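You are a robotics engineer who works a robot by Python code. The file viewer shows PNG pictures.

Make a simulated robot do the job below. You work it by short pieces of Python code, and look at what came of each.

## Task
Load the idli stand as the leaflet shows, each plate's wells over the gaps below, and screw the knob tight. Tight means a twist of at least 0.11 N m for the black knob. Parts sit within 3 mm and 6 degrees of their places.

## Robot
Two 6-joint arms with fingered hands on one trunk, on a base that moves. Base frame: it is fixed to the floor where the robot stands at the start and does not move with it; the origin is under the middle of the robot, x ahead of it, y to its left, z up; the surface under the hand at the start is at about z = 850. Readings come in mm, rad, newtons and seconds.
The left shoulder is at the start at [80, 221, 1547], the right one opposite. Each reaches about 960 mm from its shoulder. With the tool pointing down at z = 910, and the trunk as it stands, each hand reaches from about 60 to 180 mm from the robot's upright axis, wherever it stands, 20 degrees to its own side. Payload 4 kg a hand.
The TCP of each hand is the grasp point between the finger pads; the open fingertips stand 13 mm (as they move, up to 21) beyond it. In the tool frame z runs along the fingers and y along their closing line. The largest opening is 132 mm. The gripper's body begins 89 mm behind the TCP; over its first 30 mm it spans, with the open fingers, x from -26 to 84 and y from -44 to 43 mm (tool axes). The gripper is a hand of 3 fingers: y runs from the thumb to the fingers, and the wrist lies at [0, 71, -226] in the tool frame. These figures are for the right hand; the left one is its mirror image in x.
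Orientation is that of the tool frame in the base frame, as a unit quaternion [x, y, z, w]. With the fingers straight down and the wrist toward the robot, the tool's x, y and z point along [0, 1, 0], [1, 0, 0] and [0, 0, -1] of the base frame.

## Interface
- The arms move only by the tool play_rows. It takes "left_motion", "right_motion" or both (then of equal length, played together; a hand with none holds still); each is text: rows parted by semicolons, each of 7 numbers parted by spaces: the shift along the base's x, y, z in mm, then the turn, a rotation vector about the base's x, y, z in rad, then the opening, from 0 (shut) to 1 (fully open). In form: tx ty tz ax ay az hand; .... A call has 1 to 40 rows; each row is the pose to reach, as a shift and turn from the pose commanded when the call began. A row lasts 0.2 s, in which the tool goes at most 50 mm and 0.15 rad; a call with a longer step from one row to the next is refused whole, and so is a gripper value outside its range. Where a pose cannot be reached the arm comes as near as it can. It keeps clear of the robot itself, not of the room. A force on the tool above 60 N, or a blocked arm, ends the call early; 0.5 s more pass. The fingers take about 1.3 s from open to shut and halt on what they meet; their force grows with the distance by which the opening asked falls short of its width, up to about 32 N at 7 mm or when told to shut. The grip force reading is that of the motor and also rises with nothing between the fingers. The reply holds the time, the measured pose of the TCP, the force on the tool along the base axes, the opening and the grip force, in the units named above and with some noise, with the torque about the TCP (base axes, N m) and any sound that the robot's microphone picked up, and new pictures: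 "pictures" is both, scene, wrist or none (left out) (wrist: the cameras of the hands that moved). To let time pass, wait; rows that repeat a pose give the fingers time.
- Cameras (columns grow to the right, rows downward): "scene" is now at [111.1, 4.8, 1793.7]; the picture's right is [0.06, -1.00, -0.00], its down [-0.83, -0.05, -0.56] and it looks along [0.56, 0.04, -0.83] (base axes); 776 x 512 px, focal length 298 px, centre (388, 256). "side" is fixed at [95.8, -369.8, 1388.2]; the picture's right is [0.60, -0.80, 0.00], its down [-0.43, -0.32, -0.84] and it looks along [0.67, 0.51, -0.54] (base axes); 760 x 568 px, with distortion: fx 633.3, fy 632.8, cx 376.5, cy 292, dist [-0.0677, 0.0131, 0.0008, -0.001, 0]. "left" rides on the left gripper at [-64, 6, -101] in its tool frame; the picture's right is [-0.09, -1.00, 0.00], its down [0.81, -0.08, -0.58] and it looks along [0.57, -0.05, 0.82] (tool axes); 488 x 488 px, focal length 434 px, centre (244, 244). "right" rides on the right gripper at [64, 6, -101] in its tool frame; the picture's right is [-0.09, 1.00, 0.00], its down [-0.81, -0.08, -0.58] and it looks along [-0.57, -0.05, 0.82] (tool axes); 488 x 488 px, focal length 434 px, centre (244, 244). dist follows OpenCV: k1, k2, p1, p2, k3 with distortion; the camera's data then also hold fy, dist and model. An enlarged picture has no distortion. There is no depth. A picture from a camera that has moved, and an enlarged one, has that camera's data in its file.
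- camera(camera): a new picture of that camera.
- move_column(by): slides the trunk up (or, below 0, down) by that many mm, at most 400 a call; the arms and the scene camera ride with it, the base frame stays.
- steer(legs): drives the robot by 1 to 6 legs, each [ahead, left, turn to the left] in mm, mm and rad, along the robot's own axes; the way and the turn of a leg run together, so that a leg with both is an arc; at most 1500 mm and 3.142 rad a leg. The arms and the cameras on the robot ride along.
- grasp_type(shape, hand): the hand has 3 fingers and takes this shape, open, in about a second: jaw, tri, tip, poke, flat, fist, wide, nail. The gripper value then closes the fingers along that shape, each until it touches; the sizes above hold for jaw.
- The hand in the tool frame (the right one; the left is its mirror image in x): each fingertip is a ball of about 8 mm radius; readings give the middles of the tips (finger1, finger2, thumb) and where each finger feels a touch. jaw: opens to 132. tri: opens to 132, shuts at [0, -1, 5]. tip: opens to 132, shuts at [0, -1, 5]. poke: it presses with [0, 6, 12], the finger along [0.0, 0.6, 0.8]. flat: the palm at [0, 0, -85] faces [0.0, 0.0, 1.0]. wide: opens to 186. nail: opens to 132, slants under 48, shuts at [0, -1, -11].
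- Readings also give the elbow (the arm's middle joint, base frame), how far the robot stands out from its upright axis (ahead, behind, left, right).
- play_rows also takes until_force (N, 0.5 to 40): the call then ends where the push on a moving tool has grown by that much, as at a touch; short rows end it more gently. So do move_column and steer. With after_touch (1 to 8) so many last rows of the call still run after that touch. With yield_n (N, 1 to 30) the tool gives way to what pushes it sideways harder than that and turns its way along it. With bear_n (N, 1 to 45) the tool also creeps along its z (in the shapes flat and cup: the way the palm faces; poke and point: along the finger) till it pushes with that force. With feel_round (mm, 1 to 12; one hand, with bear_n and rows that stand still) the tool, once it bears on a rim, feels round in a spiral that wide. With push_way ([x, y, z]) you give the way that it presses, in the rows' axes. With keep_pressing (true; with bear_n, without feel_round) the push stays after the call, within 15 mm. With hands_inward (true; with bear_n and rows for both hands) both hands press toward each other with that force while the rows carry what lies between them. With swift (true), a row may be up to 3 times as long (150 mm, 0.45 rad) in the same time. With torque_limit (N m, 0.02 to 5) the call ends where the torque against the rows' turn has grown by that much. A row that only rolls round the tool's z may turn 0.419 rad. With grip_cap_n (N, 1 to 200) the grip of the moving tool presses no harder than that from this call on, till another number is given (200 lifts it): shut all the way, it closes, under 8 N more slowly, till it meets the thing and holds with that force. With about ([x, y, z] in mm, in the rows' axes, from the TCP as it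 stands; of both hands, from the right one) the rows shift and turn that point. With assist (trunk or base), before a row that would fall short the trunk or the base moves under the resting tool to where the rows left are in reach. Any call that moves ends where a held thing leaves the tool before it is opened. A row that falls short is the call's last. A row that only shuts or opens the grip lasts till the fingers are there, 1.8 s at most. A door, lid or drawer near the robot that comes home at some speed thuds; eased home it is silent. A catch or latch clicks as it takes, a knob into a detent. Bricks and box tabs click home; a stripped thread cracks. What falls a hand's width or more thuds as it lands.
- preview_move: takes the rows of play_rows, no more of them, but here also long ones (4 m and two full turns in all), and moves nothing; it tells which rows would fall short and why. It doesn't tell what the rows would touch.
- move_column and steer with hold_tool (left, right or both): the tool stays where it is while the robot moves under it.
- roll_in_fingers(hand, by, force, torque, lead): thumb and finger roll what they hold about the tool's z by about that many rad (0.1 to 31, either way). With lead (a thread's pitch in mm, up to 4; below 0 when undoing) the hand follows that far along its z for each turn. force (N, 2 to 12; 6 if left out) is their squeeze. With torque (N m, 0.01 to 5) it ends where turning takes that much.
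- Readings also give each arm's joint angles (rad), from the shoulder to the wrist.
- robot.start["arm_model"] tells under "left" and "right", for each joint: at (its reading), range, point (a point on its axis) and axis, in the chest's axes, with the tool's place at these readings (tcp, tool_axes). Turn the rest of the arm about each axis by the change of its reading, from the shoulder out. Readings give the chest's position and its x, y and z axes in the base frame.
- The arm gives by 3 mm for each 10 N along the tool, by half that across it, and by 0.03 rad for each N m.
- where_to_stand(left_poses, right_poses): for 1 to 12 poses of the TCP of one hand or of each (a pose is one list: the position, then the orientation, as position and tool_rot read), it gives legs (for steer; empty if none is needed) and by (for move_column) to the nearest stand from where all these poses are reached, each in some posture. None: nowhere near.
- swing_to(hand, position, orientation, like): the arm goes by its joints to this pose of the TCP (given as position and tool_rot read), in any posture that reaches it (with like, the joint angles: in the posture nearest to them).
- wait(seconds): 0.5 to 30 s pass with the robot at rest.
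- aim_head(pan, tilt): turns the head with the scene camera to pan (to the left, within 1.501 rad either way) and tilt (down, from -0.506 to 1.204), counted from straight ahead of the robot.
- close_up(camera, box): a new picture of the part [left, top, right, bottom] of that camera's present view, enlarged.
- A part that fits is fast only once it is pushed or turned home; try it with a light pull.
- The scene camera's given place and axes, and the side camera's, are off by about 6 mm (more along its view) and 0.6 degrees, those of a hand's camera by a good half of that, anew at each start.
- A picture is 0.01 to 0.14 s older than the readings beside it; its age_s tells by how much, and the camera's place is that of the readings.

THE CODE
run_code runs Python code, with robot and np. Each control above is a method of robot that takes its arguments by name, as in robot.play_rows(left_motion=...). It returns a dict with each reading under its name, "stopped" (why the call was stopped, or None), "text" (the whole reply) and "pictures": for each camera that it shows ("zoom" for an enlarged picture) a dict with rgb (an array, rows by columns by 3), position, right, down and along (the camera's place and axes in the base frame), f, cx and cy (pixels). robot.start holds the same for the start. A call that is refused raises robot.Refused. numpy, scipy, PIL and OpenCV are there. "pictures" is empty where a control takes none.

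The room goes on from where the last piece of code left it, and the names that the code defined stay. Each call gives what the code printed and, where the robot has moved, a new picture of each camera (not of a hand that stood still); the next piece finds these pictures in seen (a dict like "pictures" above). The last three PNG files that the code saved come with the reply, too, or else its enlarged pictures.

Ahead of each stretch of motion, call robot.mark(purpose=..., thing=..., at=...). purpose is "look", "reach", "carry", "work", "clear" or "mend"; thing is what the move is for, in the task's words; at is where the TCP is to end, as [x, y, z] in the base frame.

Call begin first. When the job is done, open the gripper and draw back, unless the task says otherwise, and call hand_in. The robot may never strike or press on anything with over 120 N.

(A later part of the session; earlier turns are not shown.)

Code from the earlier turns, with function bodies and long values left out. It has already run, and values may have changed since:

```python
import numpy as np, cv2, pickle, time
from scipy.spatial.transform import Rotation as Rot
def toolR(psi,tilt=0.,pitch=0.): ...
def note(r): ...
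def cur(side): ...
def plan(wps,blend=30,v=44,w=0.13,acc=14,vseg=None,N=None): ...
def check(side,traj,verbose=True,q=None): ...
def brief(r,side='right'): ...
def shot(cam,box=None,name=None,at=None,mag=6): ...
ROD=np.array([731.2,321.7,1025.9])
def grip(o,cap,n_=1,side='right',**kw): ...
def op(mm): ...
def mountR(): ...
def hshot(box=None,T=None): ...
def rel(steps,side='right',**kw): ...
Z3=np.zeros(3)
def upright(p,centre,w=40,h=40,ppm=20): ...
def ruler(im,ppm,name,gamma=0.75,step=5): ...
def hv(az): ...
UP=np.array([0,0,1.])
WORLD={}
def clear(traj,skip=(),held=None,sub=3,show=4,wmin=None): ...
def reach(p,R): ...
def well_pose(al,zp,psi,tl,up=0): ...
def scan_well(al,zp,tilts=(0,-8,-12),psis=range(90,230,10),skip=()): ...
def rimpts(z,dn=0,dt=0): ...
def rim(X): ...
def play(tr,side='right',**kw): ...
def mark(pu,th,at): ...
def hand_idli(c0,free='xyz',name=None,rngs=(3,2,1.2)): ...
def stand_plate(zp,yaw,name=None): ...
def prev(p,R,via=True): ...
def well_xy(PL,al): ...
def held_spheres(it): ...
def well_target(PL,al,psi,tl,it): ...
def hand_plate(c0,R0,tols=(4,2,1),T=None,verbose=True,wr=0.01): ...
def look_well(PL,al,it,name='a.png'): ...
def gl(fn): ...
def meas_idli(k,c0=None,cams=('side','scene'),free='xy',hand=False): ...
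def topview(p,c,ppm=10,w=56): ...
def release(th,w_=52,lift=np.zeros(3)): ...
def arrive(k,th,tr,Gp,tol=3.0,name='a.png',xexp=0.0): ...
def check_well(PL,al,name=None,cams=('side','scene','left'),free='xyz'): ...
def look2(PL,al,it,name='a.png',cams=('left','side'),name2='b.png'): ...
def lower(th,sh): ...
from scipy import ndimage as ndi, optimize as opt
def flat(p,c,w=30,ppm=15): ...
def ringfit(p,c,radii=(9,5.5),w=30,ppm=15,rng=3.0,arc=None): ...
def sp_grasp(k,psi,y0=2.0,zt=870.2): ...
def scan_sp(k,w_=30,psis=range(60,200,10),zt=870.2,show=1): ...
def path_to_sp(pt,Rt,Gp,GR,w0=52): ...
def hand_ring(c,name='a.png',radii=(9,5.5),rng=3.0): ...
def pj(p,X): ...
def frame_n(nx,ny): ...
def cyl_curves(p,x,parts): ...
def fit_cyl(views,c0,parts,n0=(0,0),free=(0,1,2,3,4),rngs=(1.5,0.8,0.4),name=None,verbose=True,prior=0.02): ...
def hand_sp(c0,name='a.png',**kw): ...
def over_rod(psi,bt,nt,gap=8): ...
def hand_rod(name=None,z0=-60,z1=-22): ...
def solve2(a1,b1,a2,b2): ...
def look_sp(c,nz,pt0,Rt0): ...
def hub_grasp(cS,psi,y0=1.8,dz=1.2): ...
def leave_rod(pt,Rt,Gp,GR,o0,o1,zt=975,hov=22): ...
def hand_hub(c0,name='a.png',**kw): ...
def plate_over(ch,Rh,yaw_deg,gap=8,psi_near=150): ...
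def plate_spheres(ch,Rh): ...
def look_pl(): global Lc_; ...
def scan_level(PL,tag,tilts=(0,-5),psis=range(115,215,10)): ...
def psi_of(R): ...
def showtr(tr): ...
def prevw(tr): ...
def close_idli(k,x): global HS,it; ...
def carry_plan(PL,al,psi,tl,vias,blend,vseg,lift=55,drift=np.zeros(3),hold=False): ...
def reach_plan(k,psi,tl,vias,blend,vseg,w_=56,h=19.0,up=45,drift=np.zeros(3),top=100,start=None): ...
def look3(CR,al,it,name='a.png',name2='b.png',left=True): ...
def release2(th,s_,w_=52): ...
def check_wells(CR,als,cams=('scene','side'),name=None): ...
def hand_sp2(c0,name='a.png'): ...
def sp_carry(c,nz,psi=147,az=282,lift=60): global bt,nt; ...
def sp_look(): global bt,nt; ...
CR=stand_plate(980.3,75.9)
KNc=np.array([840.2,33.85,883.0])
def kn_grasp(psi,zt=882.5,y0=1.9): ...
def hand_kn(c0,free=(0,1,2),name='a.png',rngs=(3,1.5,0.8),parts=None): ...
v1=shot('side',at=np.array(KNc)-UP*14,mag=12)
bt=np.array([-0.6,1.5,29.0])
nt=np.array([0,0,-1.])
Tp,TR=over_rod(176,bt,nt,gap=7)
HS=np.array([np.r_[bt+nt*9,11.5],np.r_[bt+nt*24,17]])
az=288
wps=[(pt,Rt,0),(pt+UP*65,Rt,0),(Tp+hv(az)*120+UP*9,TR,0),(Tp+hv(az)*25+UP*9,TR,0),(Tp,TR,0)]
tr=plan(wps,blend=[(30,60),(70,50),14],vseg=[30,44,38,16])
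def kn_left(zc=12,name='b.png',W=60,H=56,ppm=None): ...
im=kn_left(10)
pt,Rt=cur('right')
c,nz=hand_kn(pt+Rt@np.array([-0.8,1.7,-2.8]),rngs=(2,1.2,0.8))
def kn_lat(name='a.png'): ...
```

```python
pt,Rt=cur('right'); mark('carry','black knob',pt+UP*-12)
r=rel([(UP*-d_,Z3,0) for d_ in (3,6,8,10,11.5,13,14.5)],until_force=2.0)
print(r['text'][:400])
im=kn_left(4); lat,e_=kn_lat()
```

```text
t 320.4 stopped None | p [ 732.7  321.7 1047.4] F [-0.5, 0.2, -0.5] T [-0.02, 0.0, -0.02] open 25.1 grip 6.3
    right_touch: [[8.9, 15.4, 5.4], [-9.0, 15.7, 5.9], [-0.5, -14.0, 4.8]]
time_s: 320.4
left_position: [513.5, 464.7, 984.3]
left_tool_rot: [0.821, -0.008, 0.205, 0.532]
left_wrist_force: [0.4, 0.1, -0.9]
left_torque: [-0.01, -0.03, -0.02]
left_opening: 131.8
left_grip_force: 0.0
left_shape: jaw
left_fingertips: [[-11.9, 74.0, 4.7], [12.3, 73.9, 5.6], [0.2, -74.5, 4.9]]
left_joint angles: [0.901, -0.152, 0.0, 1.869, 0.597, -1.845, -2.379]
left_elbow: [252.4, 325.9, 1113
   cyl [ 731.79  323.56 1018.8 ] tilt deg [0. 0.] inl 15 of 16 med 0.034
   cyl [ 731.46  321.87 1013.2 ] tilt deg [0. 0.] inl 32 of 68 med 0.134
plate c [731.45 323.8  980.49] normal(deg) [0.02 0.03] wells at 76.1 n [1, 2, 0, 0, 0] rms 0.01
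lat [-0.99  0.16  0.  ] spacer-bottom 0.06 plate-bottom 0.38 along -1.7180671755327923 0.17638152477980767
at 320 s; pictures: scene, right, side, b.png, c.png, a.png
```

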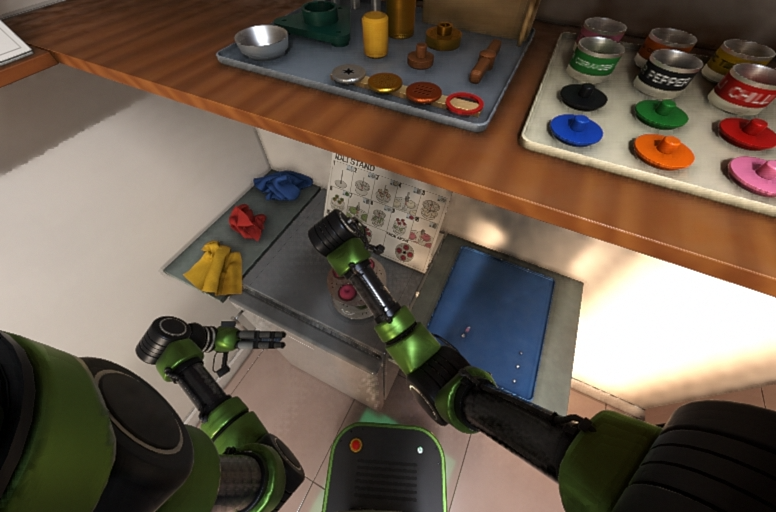

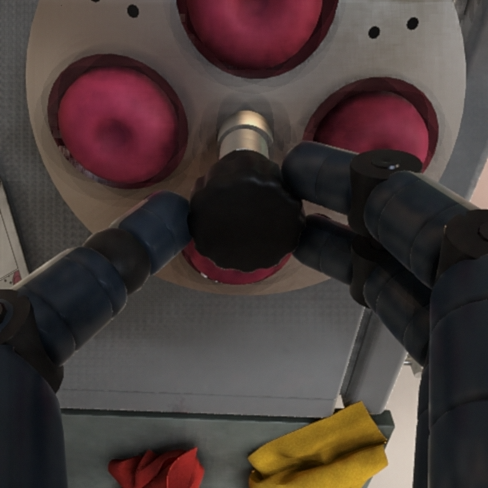

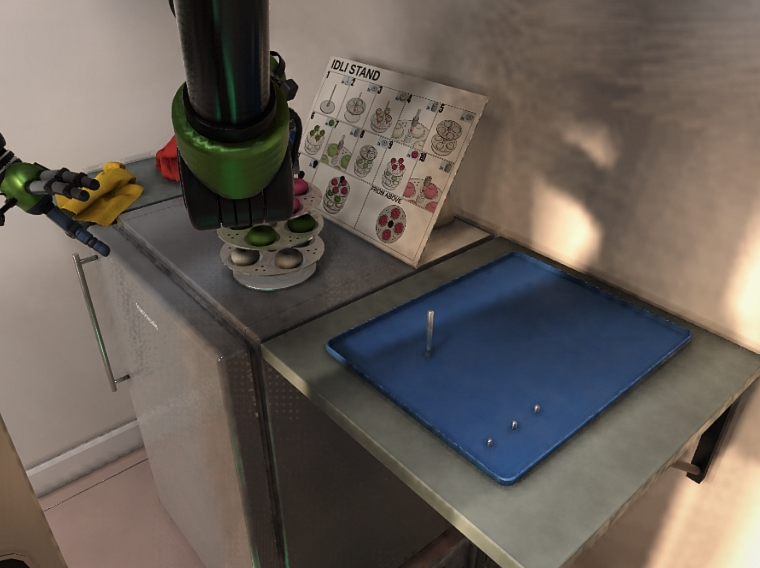

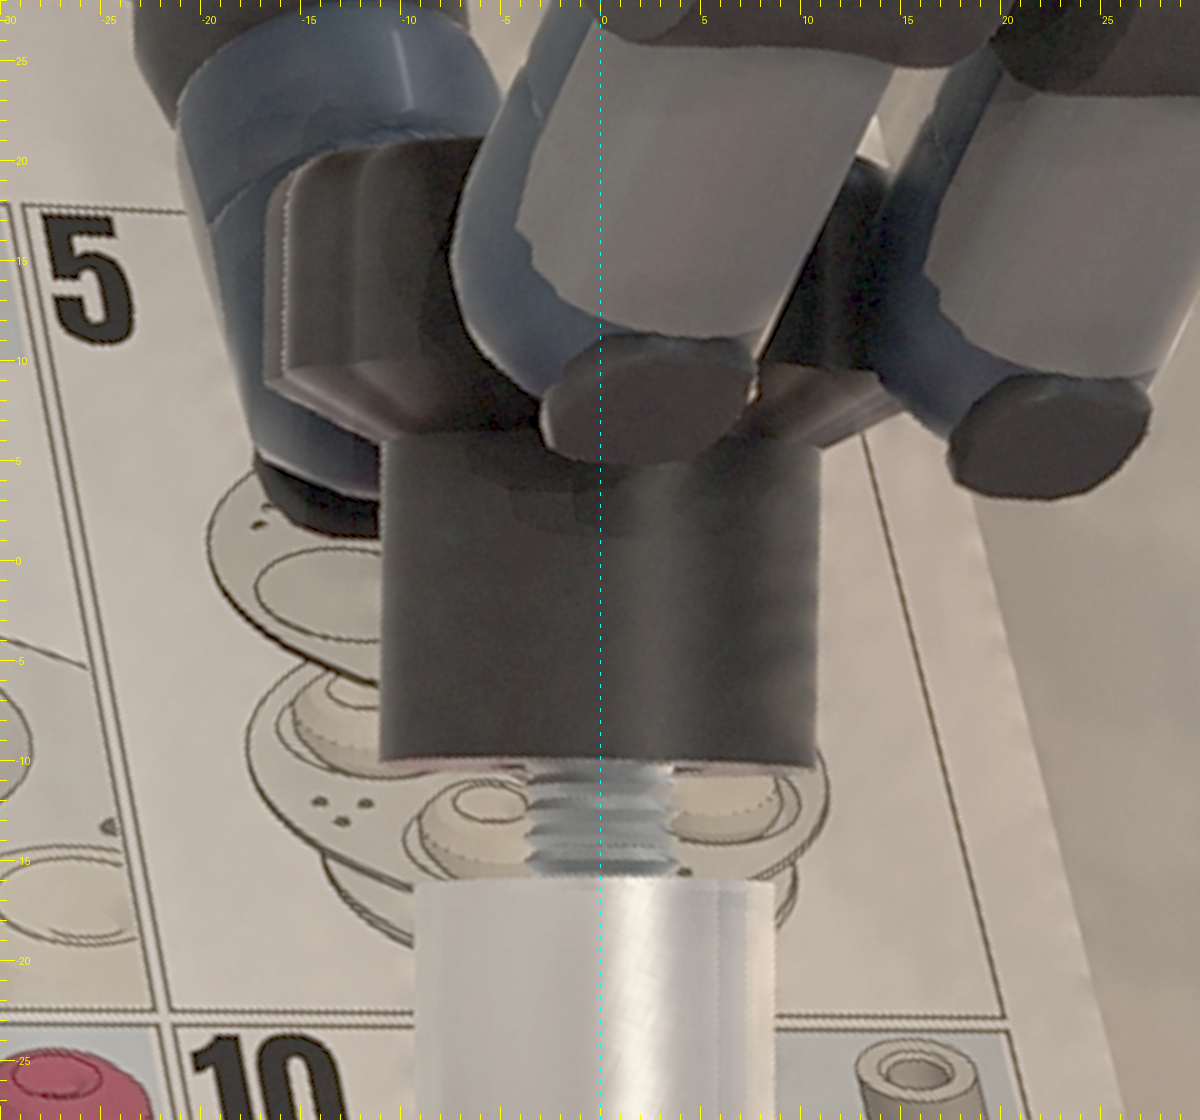

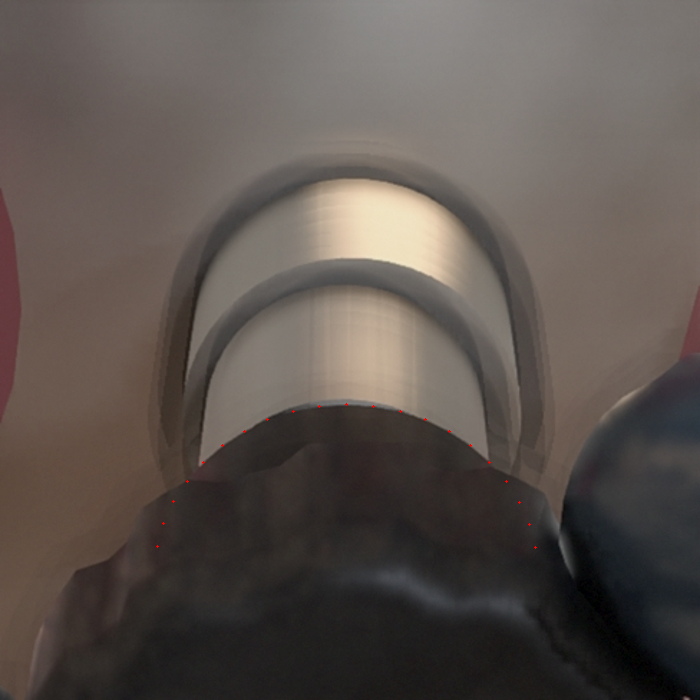

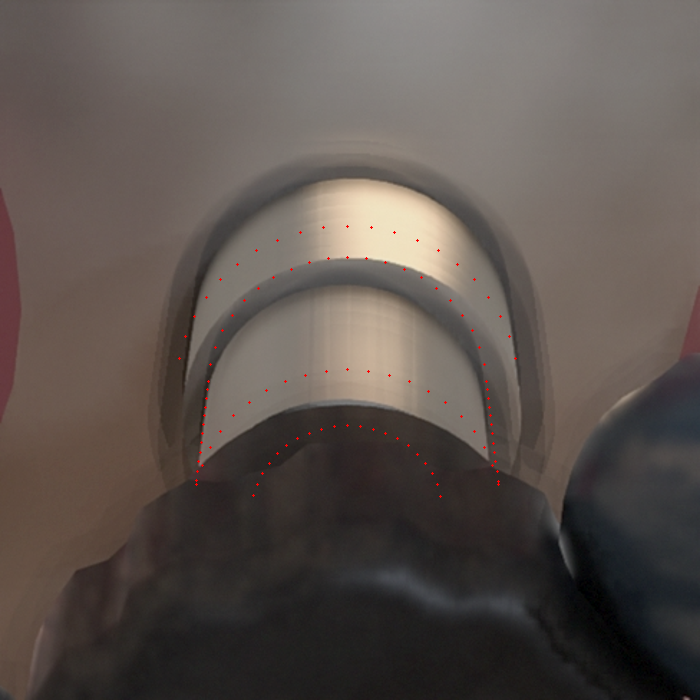

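```python
pt,Rt=cur('right'); mark('carry','black knob',pt+UP*-3)
r=rel([(UP*-d_,Z3,0) for d_ in (1.2,2.4,3.6,4.8,6.0)],until_force=2.0)
im=kn_left(4)
```

```text
t 321.4 stopped stopped in row 2 (right hand): the force on the tool changed by as much as was asked; the commanded pose now lies on the row's line, as far along as the tool got | p [ 731.9  320.4 1046.3] F [-1.4, 0.4, -0.4] T [0.03, 0.03, 0.0] open 25.4 grip 5.8
    right_touch: [[9.1, 15.0, 6.3], [-8.6, 16.0, 5.7], [-0.7, -14.8, 4.8]]
at 321 s; pictures: scene, side, b.png
```

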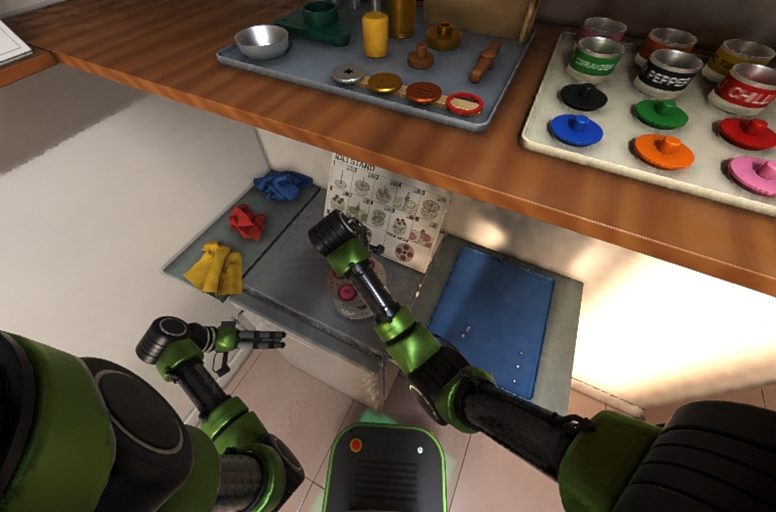

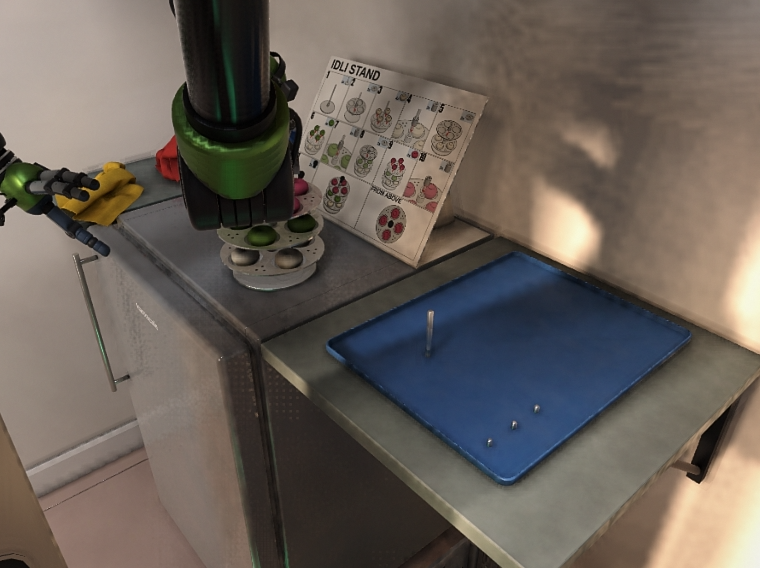

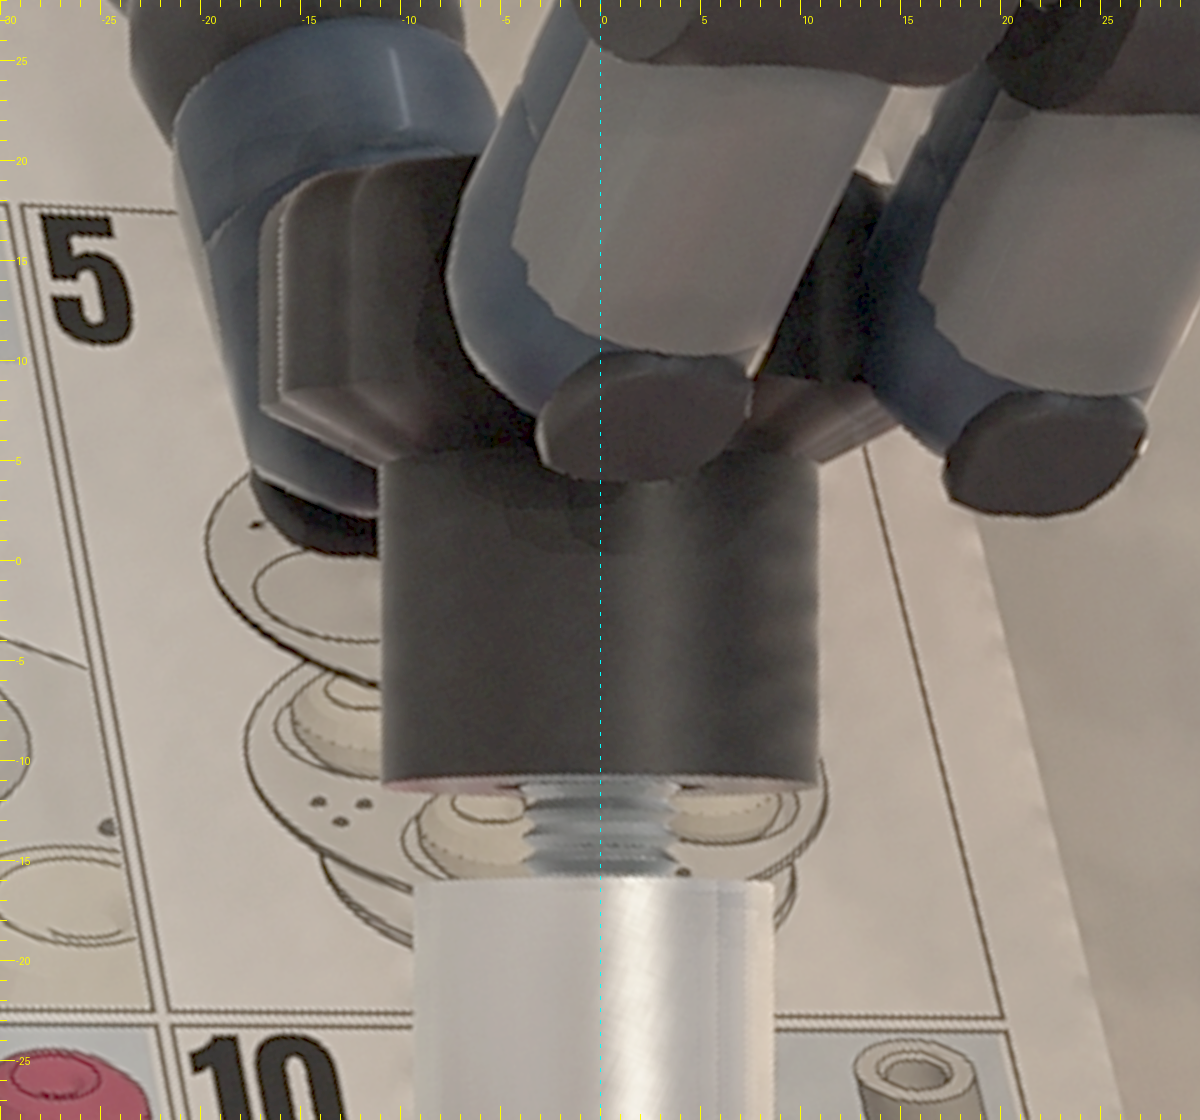

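```python
pt,Rt=cur('right'); mark('work','black knob',pt+UP*-4.8)
r=note(robot.roll_in_fingers(hand='right',by=3.2,force=5,torque=0.08,lead=1.5)); brief(r,'right')
print(r['text'][-900:])
im=kn_left(4); ch,Rh=hand_plate(*CR,wr=1.0,tols=(4,2,1))
```

```text
t 355.6 stopped None | p [ 732.2  321.3 1045.5] F [0.1, 0.5, -0.1] T [-0.01, -0.03, 0.0] open 34.9 grip 0.0
    left_mean force: [0.14, -0.08, -0.06]
    right_mean force: [0.09, -0.01, -0.16]
, [0.2, -74.5, 4.9]]
left_joint angles: [0.901, -0.152, 0.0, 1.871, 0.597, -1.845, -2.379]
left_elbow: [252.4, 325.9, 1113.4]
right_position: [732.2, 321.3, 1045.5]
right_tool_rot: [-0.661, 0.75, 0.0, -0.004]
right_wrist_force: [0.1, 0.5, -0.1]
right_mean force: [0.09, -0.01, -0.16]
right_torque: [-0.01, -0.03, 0.0]
right_opening: 34.9
right_grip_force: 0.0
right_shape: tip
right_fingertips: [[11.7, 24.8, 5.4], [-11.5, 25.6, 6.1], [-0.7, -27.2, 4.1]]
right_joint angles: [-0.749, 0.466, 0.0, 1.517, -0.586, -1.585, -2.232]
right_elbow: [460.1, 71.8, 1171.4]
trunk travel left (down, up): [-742.0, 98.0]
robot x, y, heading: [223.7, 116.4, 0.166]
stands out: [605.0, 290.0, 543.0, 320.0]
chest position: [223.7, 115.9, 1489.6]
chest axes: [[0.9862, 0.1653, -0.0018], [-0.1653, 0.9863, -0.0013], [0.0016, 0.0016, 1.0]]
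head pan, tilt: [0.063, 0.976]
stops so far: 1
fingers rolled: 3.194
strokes: 5
plate c [731.75 322.49 979.74] normal(deg) [0.02 0.03] wells at 76.1 n [1, 2, 0, 0, 0] rms 0.00
at 356 s; pictures: scene, right, side, b.png
```

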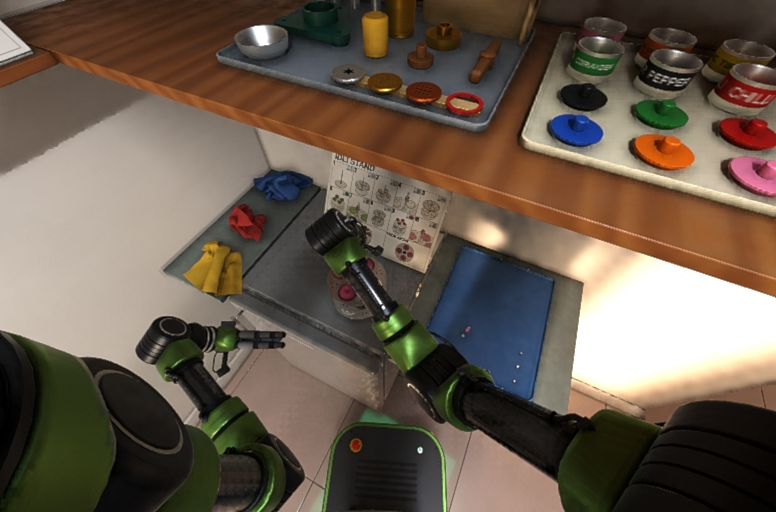

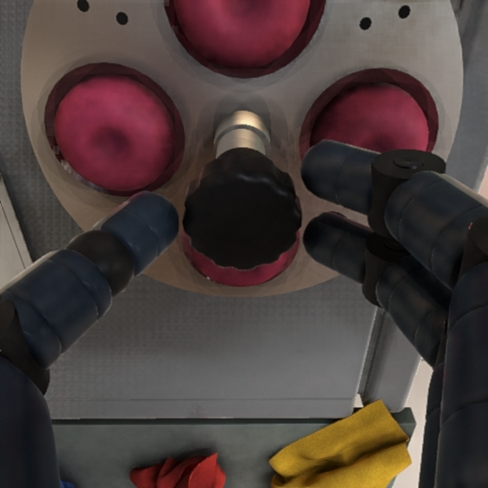

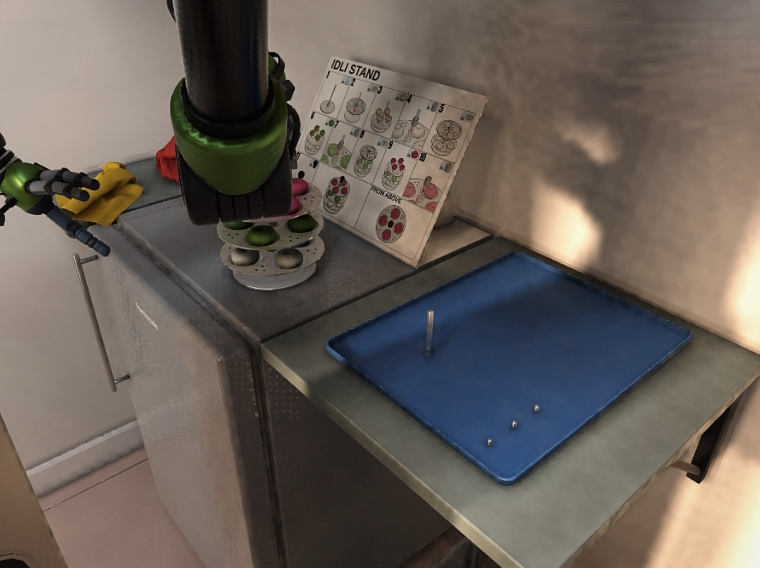

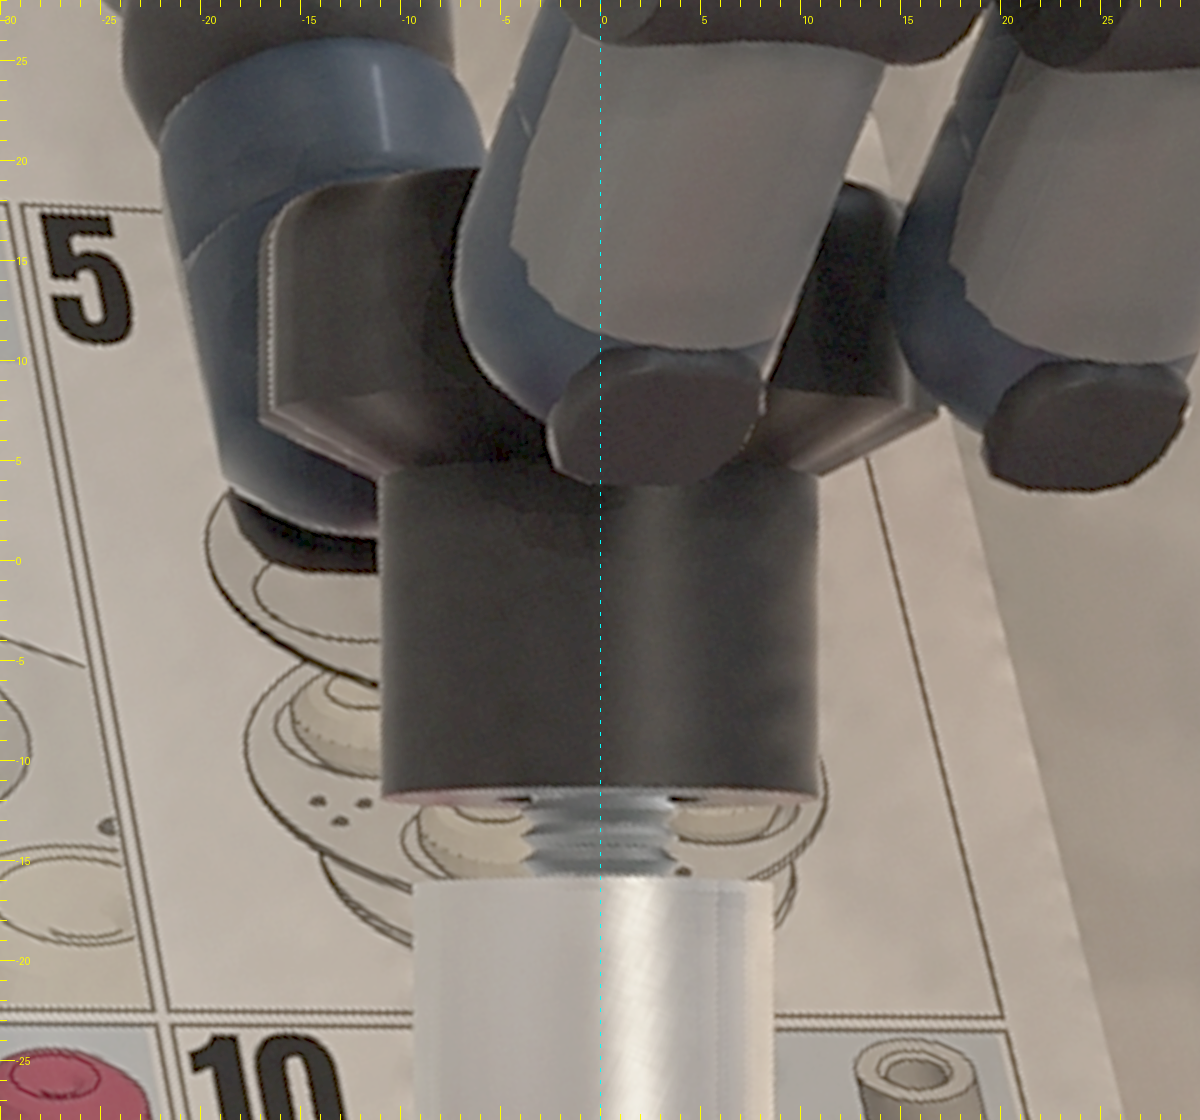

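```python
import time
t0_=time.time()
r=note(robot.roll_in_fingers(hand='right',by=14.0,force=8,torque=0.08,lead=1.5)); brief(r,'right')
print(time.time()-t0_); print(r['text'][-260:]); print(psi_of(cur('right')[1]))
im=kn_left(4); ch,Rh=hand_plate(*CR,wr=1.0,tols=(4,2,1))
```

```text
t 421.7 stopped None | p [ 733.1  322.4 1046.1] F [-0.4, -0.4, 1.1] T [0.03, 0.02, -0.02] open 35.1 grip 0.0
    left_mean force: [-0.1, -0.13, -0.27]
    right_mean force: [0.13, -0.38, -0.11]
226.40480947494507
4, 0.166]
stands out: [599.0, 290.0, 543.0, 320.0]
chest position: [223.8, 115.9, 1489.6]
chest axes: [[0.9863, 0.1652, -0.0018], [-0.1652, 0.9863, -0.0013], [0.0016, 0.0016, 1.0]]
head pan, tilt: [0.063, 0.976]
stops so far: 1
fingers rolled: 5.236
strokes: 9
153.08960541966533
plate c [732.38 323.33 981.49] normal(deg) [0.02 0.03] wells at 76.1 n [4, 0, 3, 0, 3] rms 0.02
at 422 s; pictures: scene, right, side, b.png
```

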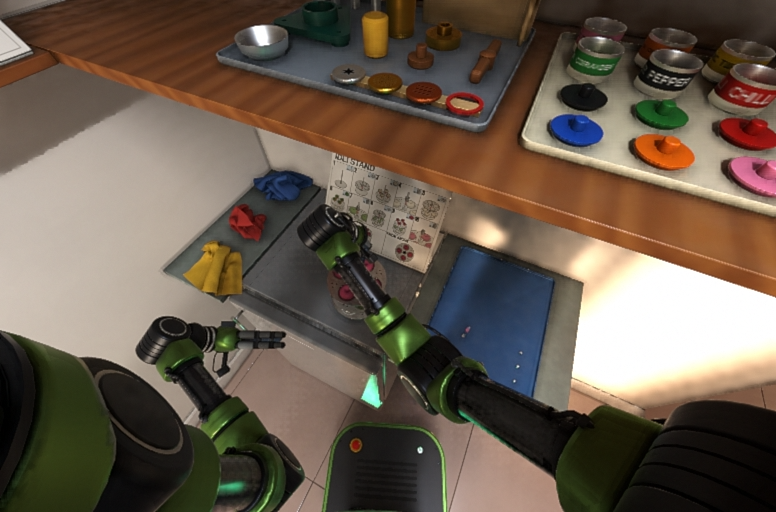

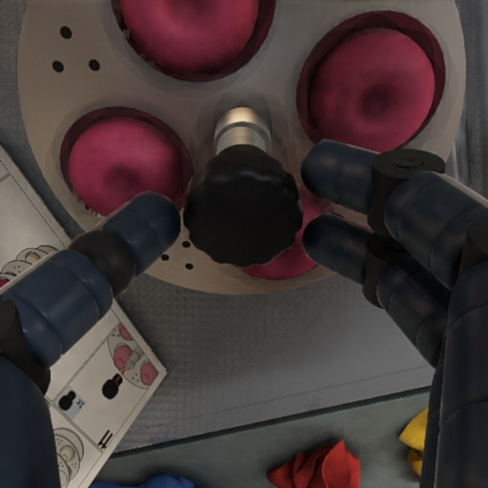

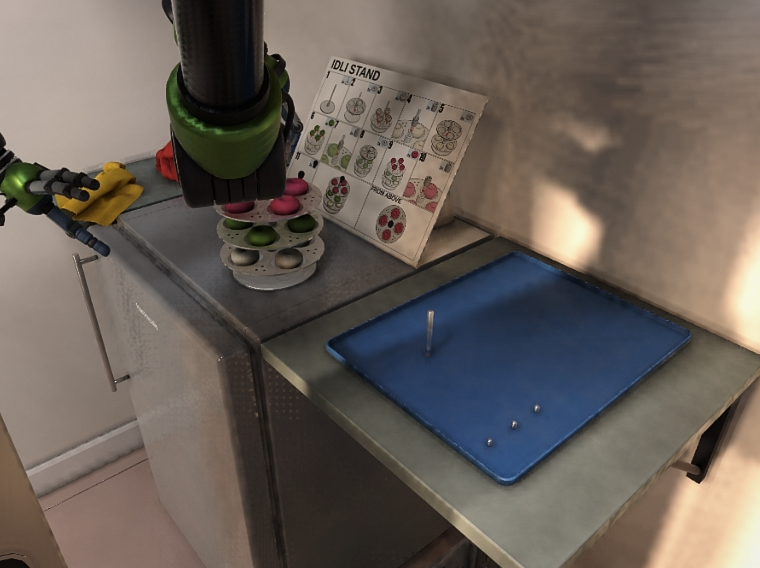

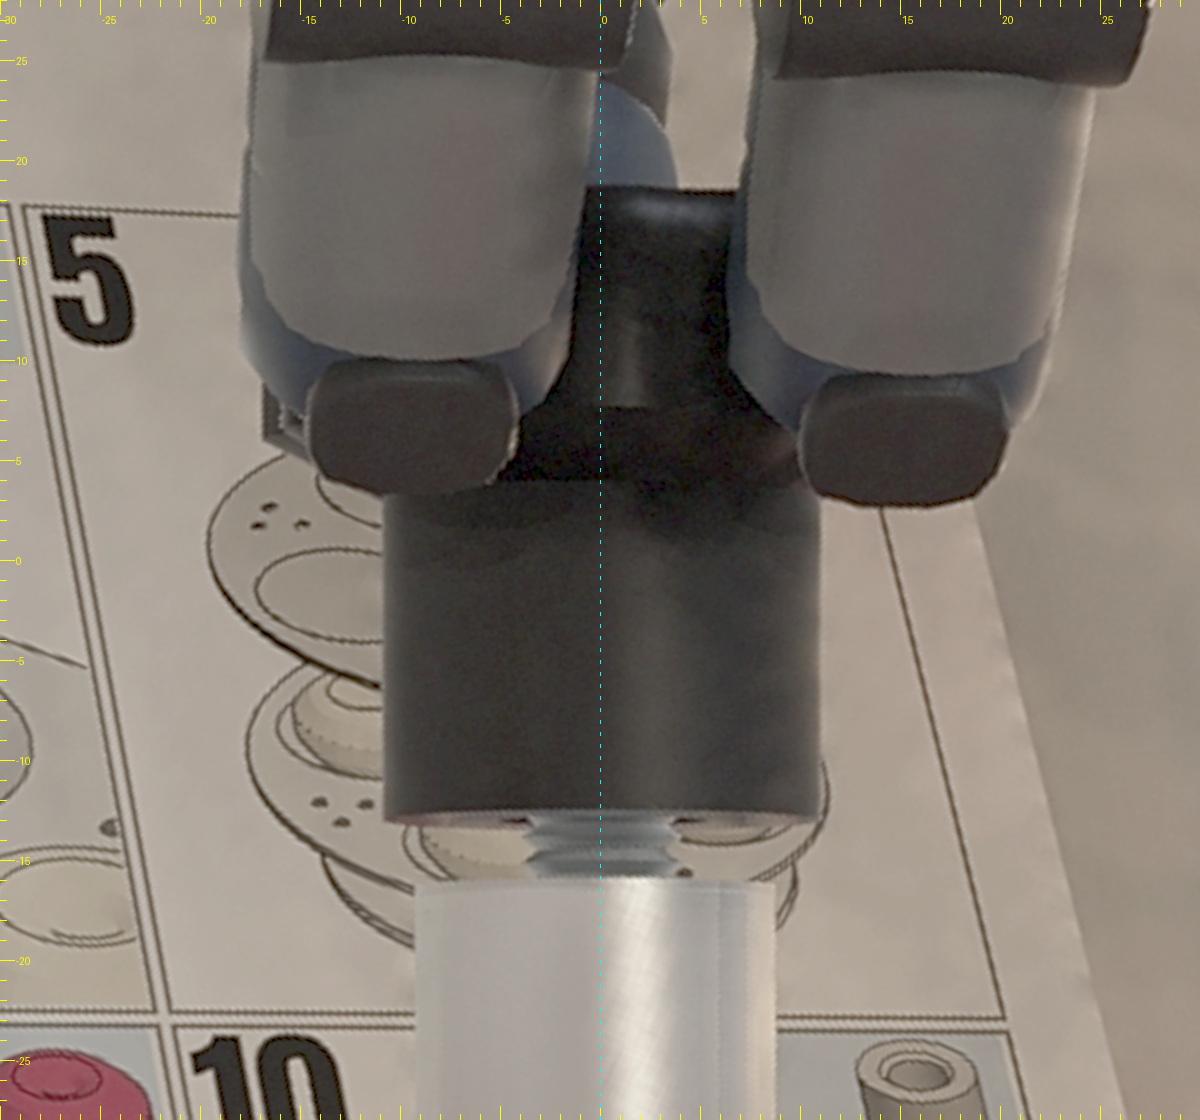

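```python
def spx(p=None):
    """left camera: knob's bottom, spacer top, and the lateral place of knob neck and spacer"""
    z=shot('left',at=ROD+UP*-6,mag=6); im,rt_=upright(z,ROD+UP*-6,40,36); g=np.asarray(im).astype(float).sum(2); g=ndi.gaussian_filter(g,1.2)
    H,W=g.shape; X=lambda u:(u-W/2)/20.; Zf=lambda v:(H/2-v)/20.+ROD[2]-6
    def edge(prof,a,b):
        d=np.abs(np.gradient(prof))[a:b]; j=d.argmax(); s=slice(max(j-3,0),j+4); return a+(np.arange(len(d))[s]*d[s]).sum()/d[s].sum()
    rowp=g[H//2-80:H//2-20].mean(0); l=edge(rowp,W//2-270,W//2-180); r_=edge(rowp,W//2+180,W//2+270)
    col=g[:,int(l)+6:int(l)+22].mean(1); col2=g[:,int(r_)-22:int(r_)-6].mean(1)
    b1=edge(col,H//2+10,H//2+150); b2=edge(col2,H//2+10,H//2+150)
    print('   neck mid %.2f  bottom %.2f %.2f'%(X((l+r_)/2),Zf(b1),Zf(b2))); return X((l+r_)/2),Zf((b1+b2)/2)
m0,zb=spx()
pt,Rt=cur('right')
c,nz=hand_kn(np.r_[ROD[:2]+[1,1.5],1047.5],rngs=(3,1.5,0.8))
ch,Rh=hand_plate(*CR,wr=1.0,tols=(4,2,1)); print('plate in tool',Rt.T@(ch-pt),'tool z',Rt[:,2])
```

```text
neck mid 0.08  bottom 1013.40 1017.11
   cyl [ 732.39  323.08 1047.02] tilt deg [0. 0.] inl 36 of 83 med 0.154
   top in tool [-0.29  0.95 -0.91] bottom [-0.    0.7  29.09]
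plate c [732.38 323.33 981.5 ] normal(deg) [0.02 0.02] wells at 76.1 n [4, 0, 3, 0, 3] rms 0.03
plate in tool [ 0.12  0.54 64.61] tool z [-0.    0.01 -1.  ]
at 422 s; pictures: a.png
```

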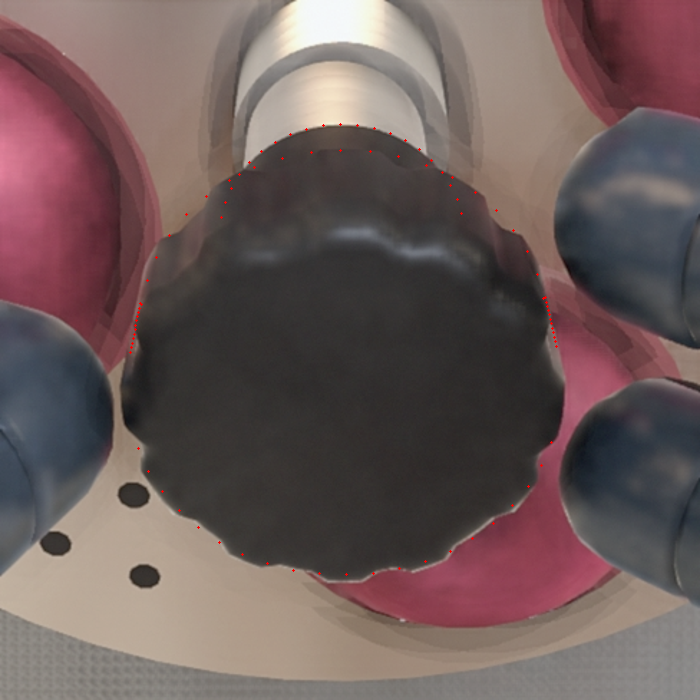

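```python
AX=np.array([732.3,323.1]); GC=np.array([-0.7,1.5,0])
def kpose(psi,z):
    R=toolR(psi); return np.r_[AX-(R@GC)[:2],z],R
def relrows(seq):
    pt,Rt=cur('right'); return [(p-pt,Rot.from_matrix(R@Rt.T).as_rotvec(),o) for p,R,o in seq]
seq=[(*kpose(ps,zz),op(37)) for ps,zz in ((162,1045.8),(178,1045.3),(194,1044.9),(202,1044.8))]
check('right',seq)
mark('work','black knob',seq[-1][0])
try:
    r=rel(relrows(seq))
except robot.Refused as e: print('refused',e)
pt,Rt=cur('right'); print(psi_of(Rt),Rt[:,2])
ch,Rh=hand_plate(*CR,wr=1.0,tols=(4,2,1)); c,nz=hand_kn(np.r_[ch[:2],1047.0],rngs=(3,1.5,0.8)); spx()
```

```text
right 4 rows; max err 0.0 min margin 0.30 max dq 0.26 min elbow 1.44 end q [-0.69  0.41  0.    1.59 -0.3  -1.37 -2.7 ]
t 423.1 stopped None | p [ 734.2  322.9 1044.9] F [-0.2, 0.1, -0.7] T [-0.02, 0.01, -0.03] open 36.7 grip 0.0
201.9211633156719 [ 0. -0. -1.]
plate c [731.52 323.83 980.95] normal(deg) [ 0.09 -0.1 ] wells at 76.1 n [3, 3, 0, 2, 2] rms 0.02
   cyl [ 731.67  322.59 1048.54] tilt deg [0. 0.] inl 38 of 80 med 0.151
   top in tool [-0.65  2.45 -3.65] bottom [-0.75  2.52 26.35]
   neck mid 0.02  bottom 1016.79 1017.17
at 423 s; pictures: scene, right, side, a.png
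```

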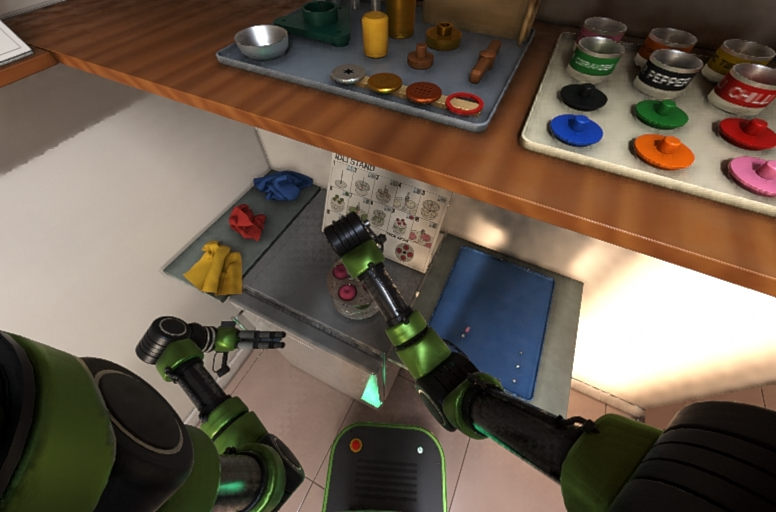

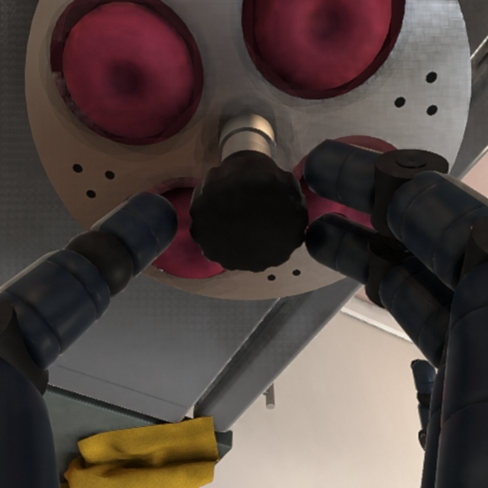

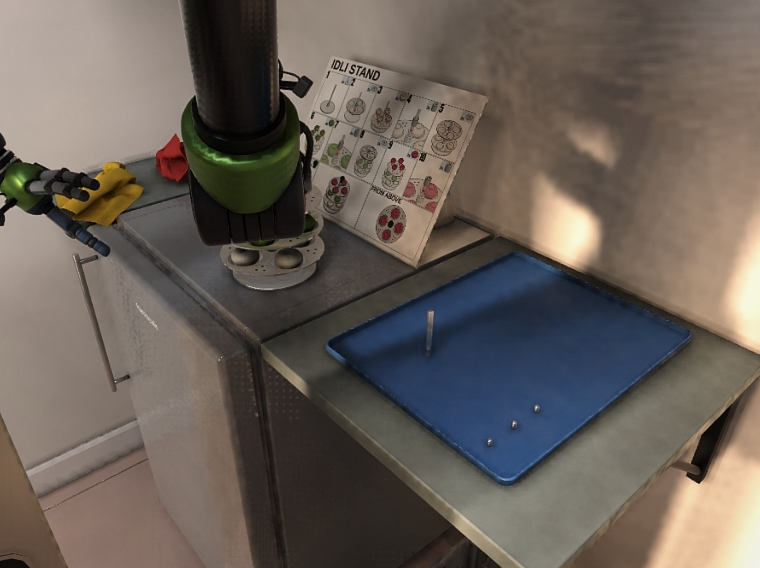

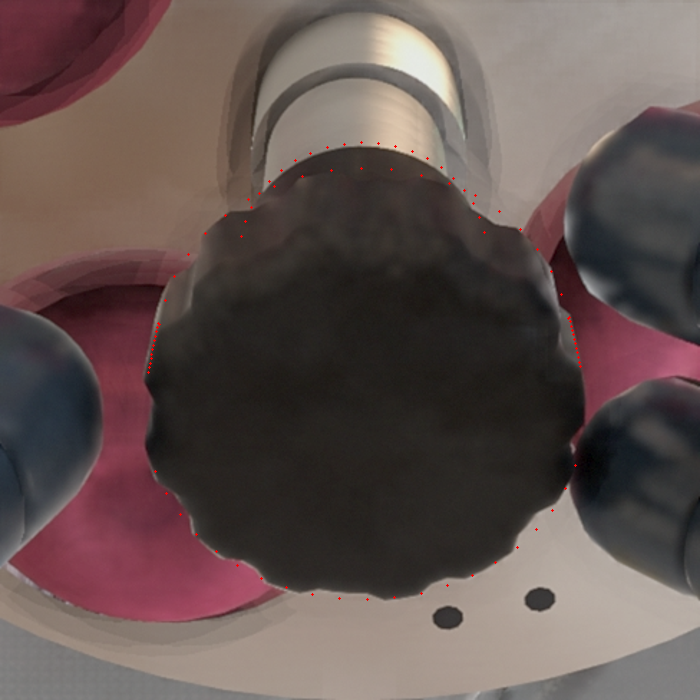

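```python
AX=np.array([731.9,323.2])
turn=[(202,0),(196,0.02),(183,0.07),(169,0.13),(155,0.19),(143,0.24),(138,0.26)]
seq=[(*kpose(ps,1044.6-dz),0) for ps,dz in turn]
rr=relrows(seq); rr[0]=(Z3,Z3,0); check('right',seq)
r=rel(rr,grip_cap_n=5,torque_limit=0.1)
pt,Rt=cur('right'); print(psi_of(Rt),Rt[:,2])
ch,Rh=hand_plate(*CR,wr=1.0,tols=(4,2,1)); spx(); im=kn_left(4)
```

```text
right 7 rows; max err 0.0 min margin 0.14 max dq 0.22 min elbow 1.31 end q [-0.76  0.58  0.    1.31 -0.73 -1.87 -1.72]
t 425.8 stopped None | p [ 731.3  320.9 1043.3] F [0.2, -1.3, 1.4] T [-0.03, 0.0, 0.02] open 26.2 grip 4.8
    right_touch: [[8.0, 14.7, 6.2], [-8.9, 15.7, 6.8], [-0.2, -15.2, 5.0]]
138.15795539747944 [ 0.  0. -1.]
plate c [731.39 323.73 980.33] normal(deg) [0.1  0.02] wells at 75.9 n [3, 0, 2, 0, 2] rms 0.03
   neck mid 0.15  bottom 1013.65 1016.99
at 426 s; pictures: scene, right, side, b.png
```

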